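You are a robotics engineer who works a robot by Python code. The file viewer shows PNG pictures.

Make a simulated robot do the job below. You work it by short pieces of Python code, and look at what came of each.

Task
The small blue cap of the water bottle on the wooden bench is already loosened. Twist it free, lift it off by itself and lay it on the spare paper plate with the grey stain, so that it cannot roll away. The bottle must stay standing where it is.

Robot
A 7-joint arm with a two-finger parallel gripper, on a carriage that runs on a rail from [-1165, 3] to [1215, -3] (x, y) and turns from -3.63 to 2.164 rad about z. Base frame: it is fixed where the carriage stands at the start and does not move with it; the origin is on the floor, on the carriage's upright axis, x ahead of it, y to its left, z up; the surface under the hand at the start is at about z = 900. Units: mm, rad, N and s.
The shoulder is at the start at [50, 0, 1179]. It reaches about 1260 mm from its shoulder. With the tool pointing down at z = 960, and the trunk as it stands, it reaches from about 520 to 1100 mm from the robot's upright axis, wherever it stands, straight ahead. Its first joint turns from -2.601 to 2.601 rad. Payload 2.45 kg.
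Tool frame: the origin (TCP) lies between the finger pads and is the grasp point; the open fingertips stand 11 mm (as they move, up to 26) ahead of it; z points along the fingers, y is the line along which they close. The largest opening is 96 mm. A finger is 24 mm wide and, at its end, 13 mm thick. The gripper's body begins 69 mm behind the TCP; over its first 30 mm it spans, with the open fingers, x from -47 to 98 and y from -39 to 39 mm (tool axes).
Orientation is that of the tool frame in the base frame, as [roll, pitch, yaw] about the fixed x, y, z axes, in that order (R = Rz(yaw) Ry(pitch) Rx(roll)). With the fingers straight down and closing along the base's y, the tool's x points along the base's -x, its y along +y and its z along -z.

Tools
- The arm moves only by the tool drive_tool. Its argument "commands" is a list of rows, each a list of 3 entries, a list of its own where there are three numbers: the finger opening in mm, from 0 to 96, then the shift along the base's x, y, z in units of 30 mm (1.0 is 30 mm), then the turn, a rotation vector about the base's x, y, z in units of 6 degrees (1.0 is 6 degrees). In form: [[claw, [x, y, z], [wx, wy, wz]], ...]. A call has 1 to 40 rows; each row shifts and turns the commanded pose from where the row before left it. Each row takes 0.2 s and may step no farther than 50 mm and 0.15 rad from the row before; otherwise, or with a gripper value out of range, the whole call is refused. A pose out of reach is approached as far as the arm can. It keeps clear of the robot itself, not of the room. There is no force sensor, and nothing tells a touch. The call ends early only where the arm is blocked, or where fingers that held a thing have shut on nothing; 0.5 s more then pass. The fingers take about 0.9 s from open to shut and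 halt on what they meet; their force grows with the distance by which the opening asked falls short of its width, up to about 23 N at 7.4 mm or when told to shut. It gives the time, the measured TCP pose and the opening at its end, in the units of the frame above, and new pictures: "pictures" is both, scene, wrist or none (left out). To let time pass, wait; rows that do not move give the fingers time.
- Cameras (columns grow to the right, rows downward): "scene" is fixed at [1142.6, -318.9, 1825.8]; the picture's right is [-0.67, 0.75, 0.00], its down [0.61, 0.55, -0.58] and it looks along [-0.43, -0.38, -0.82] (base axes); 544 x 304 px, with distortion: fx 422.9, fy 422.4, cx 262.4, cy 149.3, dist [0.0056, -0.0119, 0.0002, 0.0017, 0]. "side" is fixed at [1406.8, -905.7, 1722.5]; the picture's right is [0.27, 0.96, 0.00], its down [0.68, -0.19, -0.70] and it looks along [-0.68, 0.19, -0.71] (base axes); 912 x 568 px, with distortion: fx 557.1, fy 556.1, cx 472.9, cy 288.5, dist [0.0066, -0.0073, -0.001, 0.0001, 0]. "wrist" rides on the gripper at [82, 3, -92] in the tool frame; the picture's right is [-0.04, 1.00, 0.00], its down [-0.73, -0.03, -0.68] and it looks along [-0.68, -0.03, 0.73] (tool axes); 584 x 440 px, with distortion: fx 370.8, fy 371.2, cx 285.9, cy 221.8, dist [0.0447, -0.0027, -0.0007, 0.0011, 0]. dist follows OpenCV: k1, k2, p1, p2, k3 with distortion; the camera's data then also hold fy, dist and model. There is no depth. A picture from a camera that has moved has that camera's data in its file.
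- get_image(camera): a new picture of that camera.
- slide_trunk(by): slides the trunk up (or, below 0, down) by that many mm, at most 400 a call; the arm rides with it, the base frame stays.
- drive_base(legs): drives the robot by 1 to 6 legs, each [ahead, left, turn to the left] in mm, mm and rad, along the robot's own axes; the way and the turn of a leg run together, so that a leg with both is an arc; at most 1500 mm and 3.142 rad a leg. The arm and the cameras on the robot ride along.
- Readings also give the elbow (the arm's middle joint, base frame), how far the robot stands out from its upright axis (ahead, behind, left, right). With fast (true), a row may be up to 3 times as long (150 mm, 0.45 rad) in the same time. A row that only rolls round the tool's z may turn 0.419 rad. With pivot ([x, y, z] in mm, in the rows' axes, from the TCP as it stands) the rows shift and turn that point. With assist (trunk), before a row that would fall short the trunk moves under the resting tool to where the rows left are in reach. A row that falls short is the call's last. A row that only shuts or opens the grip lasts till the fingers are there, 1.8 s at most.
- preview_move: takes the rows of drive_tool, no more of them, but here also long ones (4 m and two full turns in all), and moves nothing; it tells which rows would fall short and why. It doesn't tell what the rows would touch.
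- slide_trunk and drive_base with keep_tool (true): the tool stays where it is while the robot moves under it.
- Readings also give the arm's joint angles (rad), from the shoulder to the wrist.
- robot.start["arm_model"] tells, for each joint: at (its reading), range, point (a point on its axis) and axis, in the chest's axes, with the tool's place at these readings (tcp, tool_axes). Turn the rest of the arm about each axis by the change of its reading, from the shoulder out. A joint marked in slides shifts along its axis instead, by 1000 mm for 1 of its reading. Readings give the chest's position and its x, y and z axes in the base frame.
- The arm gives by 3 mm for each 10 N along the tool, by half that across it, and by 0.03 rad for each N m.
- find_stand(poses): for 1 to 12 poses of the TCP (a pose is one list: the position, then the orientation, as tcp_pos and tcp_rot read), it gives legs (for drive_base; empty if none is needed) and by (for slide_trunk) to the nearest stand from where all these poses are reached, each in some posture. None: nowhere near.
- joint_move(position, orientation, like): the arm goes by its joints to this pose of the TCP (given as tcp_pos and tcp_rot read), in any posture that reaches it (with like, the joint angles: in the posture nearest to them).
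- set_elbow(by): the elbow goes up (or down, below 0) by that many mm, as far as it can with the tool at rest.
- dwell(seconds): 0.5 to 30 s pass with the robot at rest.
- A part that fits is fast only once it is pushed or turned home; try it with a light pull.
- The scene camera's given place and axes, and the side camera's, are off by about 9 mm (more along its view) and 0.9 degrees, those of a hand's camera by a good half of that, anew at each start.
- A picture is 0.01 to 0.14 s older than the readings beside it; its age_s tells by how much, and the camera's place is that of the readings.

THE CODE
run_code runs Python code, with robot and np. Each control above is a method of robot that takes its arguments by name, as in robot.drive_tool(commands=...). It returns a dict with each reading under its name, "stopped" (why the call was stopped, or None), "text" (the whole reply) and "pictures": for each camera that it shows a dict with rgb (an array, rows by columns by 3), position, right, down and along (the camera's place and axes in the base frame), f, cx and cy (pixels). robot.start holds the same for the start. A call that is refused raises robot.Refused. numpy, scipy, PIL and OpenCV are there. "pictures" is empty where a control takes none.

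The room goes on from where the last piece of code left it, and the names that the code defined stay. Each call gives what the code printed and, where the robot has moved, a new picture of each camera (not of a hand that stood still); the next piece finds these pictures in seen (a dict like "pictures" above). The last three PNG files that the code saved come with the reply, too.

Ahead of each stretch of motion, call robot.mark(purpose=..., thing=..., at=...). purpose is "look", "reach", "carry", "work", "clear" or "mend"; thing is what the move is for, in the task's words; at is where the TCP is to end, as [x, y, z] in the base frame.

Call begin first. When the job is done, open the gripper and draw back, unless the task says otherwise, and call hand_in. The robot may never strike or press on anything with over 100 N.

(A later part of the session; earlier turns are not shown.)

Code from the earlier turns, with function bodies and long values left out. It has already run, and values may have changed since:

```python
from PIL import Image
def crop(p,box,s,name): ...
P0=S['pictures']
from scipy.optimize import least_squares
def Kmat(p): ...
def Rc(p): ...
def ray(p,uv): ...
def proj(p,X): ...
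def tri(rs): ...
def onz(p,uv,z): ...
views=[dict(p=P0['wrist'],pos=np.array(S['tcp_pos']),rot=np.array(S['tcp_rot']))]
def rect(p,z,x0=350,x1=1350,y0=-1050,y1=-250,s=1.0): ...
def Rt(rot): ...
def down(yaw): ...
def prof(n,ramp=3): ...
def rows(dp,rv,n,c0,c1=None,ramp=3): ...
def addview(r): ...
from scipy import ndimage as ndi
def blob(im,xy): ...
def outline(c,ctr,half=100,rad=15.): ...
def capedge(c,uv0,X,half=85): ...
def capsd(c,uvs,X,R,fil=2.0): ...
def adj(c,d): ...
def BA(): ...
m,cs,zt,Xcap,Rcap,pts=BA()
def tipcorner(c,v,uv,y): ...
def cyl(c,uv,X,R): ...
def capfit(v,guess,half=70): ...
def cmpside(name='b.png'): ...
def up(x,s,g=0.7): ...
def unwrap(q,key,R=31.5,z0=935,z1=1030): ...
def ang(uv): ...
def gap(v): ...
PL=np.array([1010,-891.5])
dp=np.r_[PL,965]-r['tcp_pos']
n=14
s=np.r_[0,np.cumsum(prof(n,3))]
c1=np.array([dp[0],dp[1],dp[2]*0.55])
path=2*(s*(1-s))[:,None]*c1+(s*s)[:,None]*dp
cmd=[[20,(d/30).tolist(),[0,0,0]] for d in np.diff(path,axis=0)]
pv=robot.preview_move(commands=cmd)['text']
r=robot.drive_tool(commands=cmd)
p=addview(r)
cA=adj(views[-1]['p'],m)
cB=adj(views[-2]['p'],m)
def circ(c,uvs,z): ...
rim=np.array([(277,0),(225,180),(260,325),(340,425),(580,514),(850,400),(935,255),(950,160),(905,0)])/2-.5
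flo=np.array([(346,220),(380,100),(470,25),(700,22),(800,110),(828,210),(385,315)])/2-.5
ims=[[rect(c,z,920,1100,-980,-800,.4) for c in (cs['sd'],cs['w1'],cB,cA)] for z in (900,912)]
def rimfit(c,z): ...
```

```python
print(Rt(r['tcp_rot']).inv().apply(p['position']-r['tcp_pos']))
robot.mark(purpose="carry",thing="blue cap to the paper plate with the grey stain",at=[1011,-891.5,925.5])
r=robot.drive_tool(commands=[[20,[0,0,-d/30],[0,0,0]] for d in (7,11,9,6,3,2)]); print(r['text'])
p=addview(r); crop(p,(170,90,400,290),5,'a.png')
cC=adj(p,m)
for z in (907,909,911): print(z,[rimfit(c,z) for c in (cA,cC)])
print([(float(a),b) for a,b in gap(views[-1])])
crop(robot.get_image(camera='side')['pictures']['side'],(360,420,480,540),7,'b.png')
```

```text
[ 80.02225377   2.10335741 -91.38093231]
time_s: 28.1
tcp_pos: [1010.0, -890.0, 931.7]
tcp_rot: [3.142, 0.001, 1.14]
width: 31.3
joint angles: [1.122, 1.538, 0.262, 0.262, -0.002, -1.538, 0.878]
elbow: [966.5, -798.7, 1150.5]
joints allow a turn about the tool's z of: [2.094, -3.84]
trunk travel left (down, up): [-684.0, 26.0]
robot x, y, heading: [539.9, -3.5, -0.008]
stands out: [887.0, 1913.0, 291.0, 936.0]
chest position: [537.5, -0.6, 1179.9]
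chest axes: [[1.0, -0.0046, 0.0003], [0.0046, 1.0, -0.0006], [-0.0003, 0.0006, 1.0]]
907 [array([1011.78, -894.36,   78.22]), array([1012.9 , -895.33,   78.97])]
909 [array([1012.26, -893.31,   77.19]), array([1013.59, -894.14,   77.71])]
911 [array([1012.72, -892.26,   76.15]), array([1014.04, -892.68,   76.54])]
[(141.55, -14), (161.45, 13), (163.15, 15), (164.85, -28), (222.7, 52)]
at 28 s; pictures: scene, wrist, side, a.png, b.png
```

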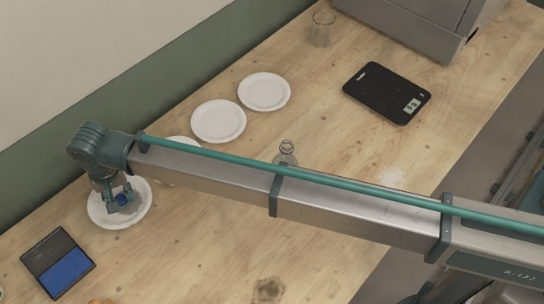

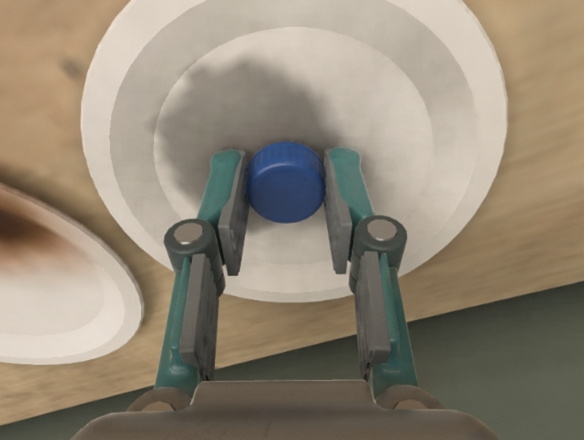

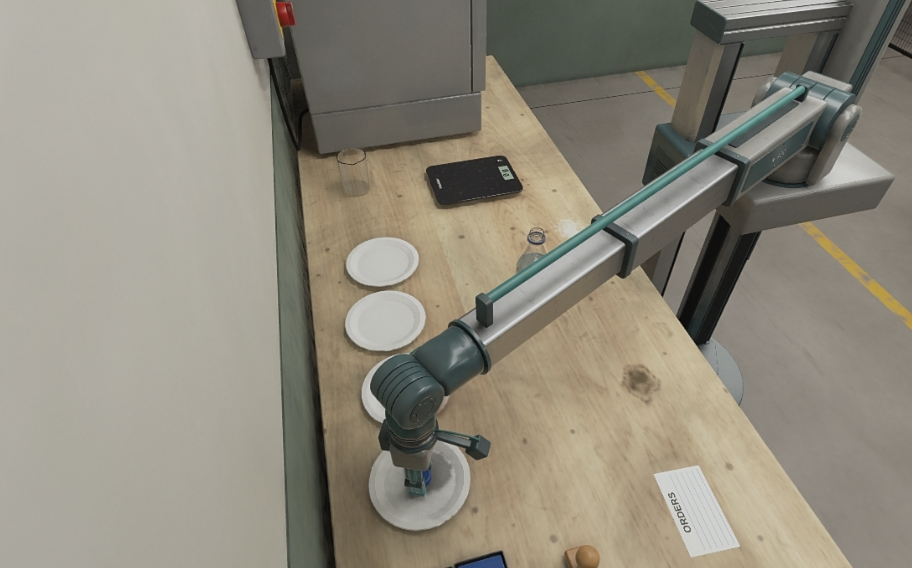

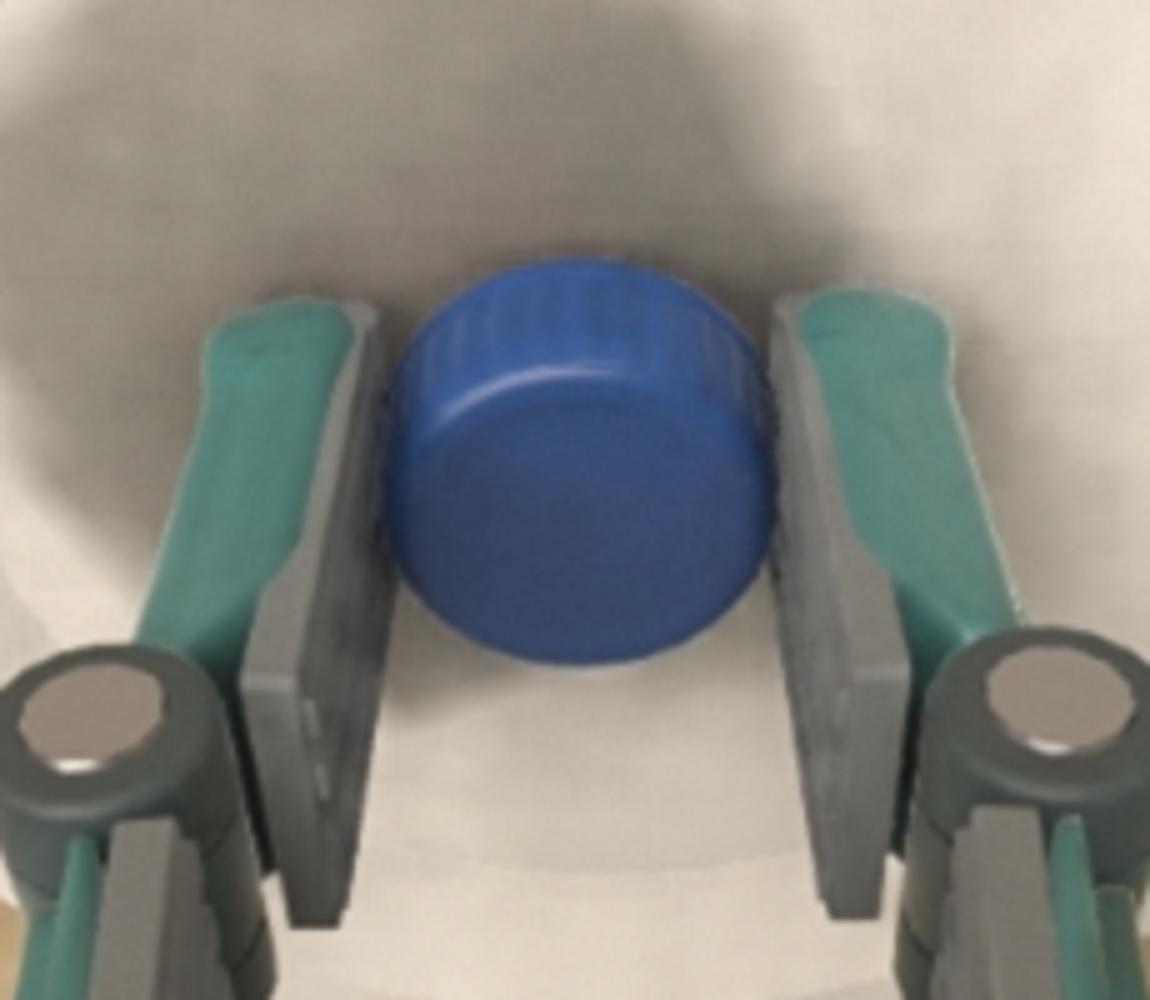

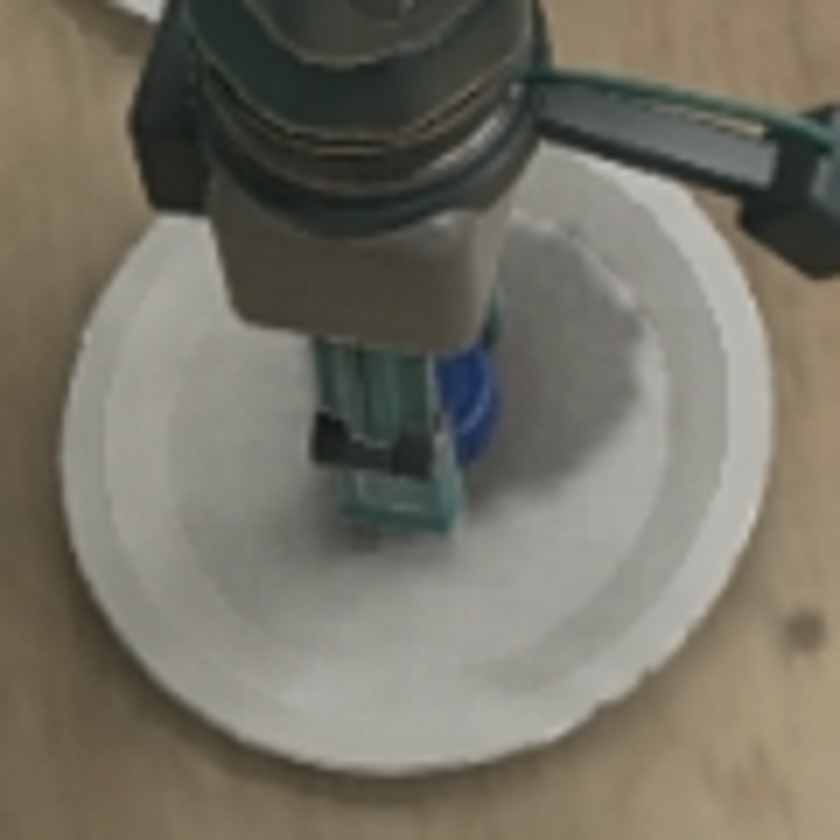

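```python
robot.mark(purpose="clear",thing="blue cap",at=[1011,-891.5,1090])
cmd=[[20,[0,0,4.5/30],[0,0,0]],[52,[0,0,0],[0,0,0]]]+rows([0,0,160],[0,0,0],8,52,80,ramp=3)
r=robot.drive_tool(commands=cmd); print(r['text'])
p=addview(r)
sd7,sc7=cmpside()
a=up(np.asarray(sd7['rgb'])[420:540,360:480],7,1); b=up(np.asarray(sc7['rgb'])[160:244,78:162],10,1)
Image.fromarray(np.hstack([a,b])).save('a.png')
d=np.abs(np.asarray(sd7['rgb']).astype(int)-np.asarray(P0['side']['rgb'])).clip(0,85)*3; Image.fromarray(d.astype(np.uint8)).save('c.png')
```

```text
time_s: 31.0
tcp_pos: [1010.4, -889.4, 1091.4]
tcp_rot: [3.139, 0.004, 1.137]
width: 78.1
joint angles: [1.122, 1.702, 0.265, 0.265, -0.002, -1.696, 0.878]
elbow: [964.3, -798.7, 1293.7]
joints allow a turn about the tool's z of: [2.094, -3.84]
trunk travel left (down, up): [-684.0, 26.0]
robot x, y, heading: [539.9, -3.5, -0.008]
stands out: [887.0, 1913.0, 290.0, 935.0]
chest position: [536.8, -1.2, 1178.7]
chest axes: [[1.0, -0.0046, 0.0], [0.0046, 1.0, 0.0], [0.0, 0.0, 1.0]]
at 31 s; pictures: scene, wrist, side, b.png, a.png, c.png
```

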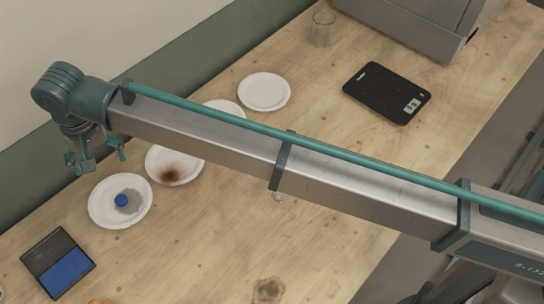

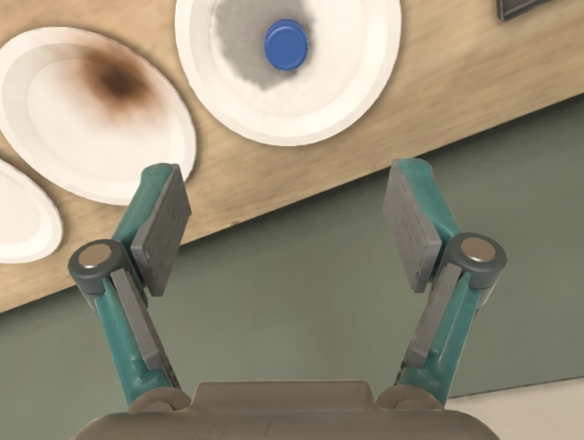

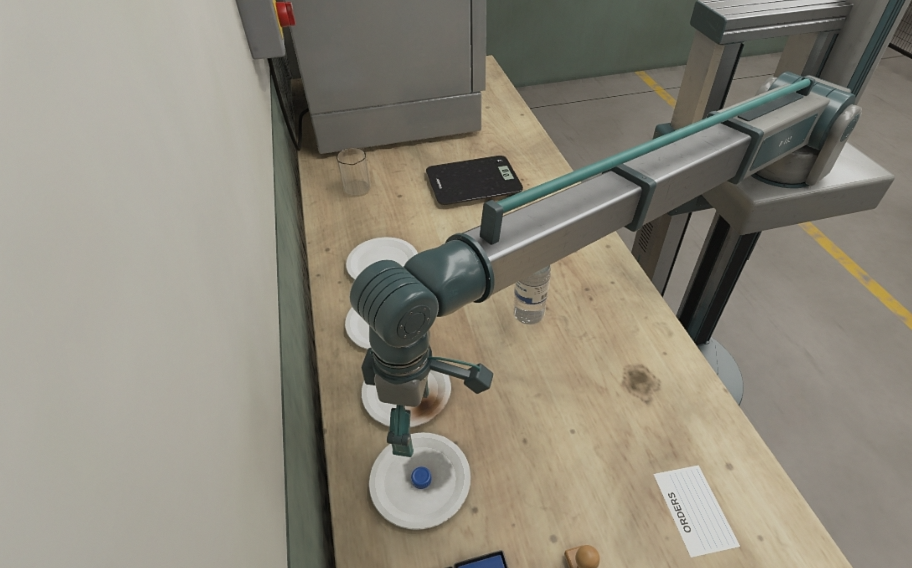

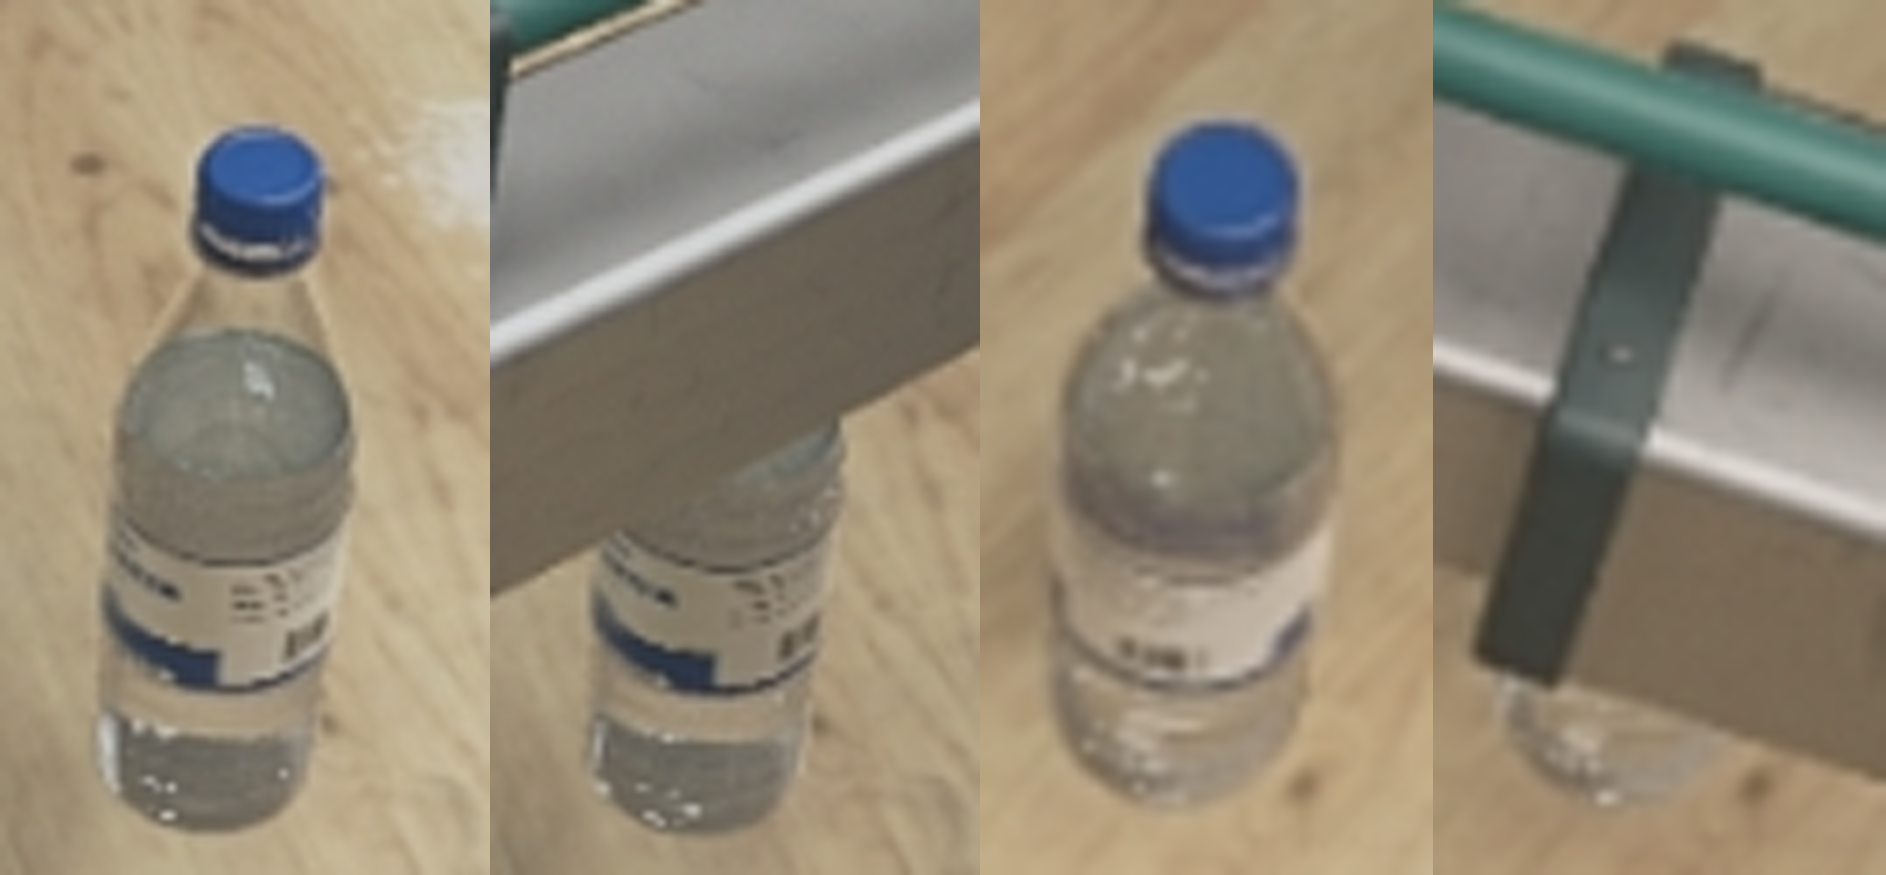

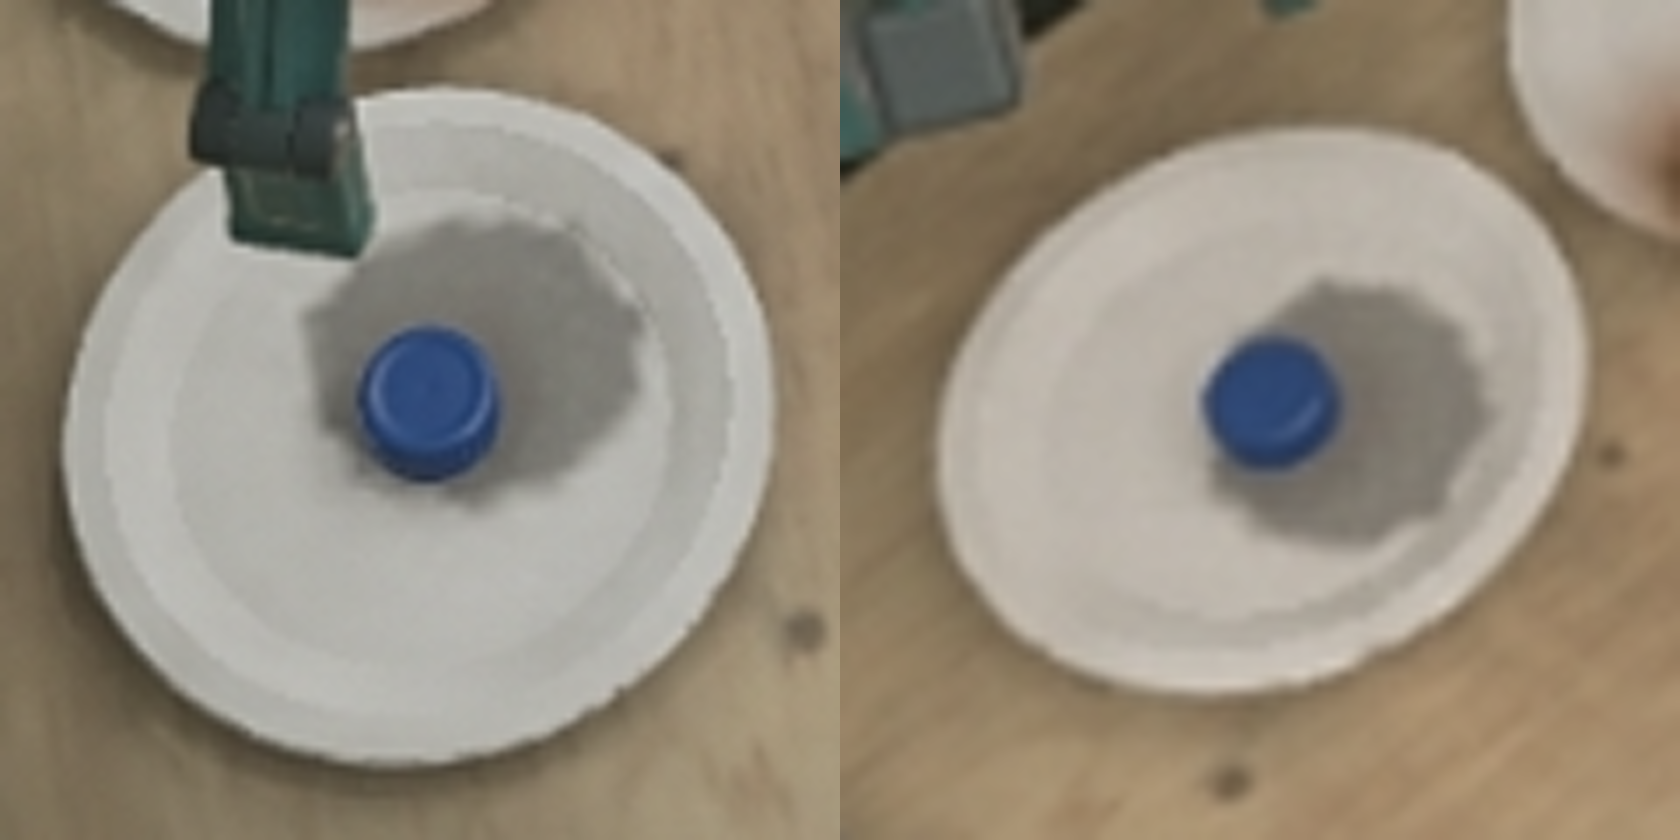

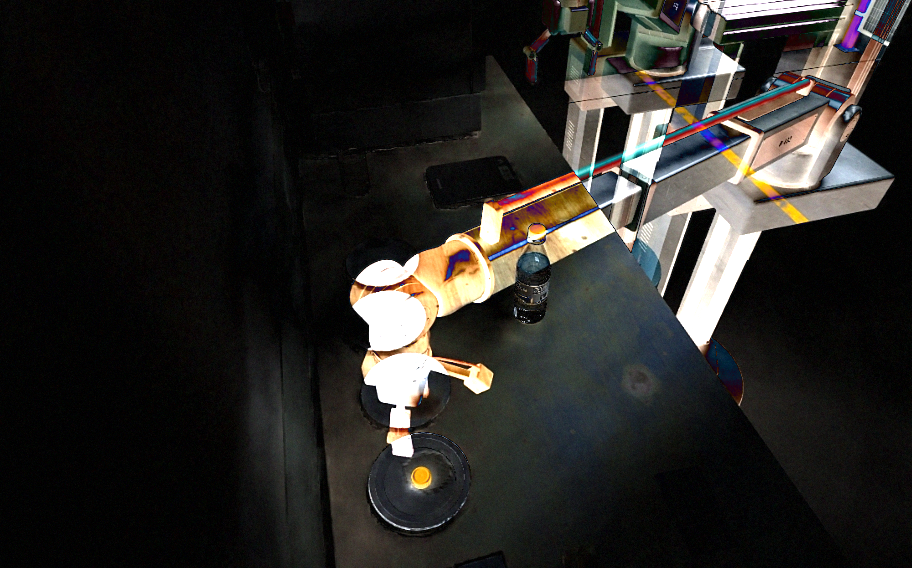

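Request:
hand_in()

```text
Handed in.
```

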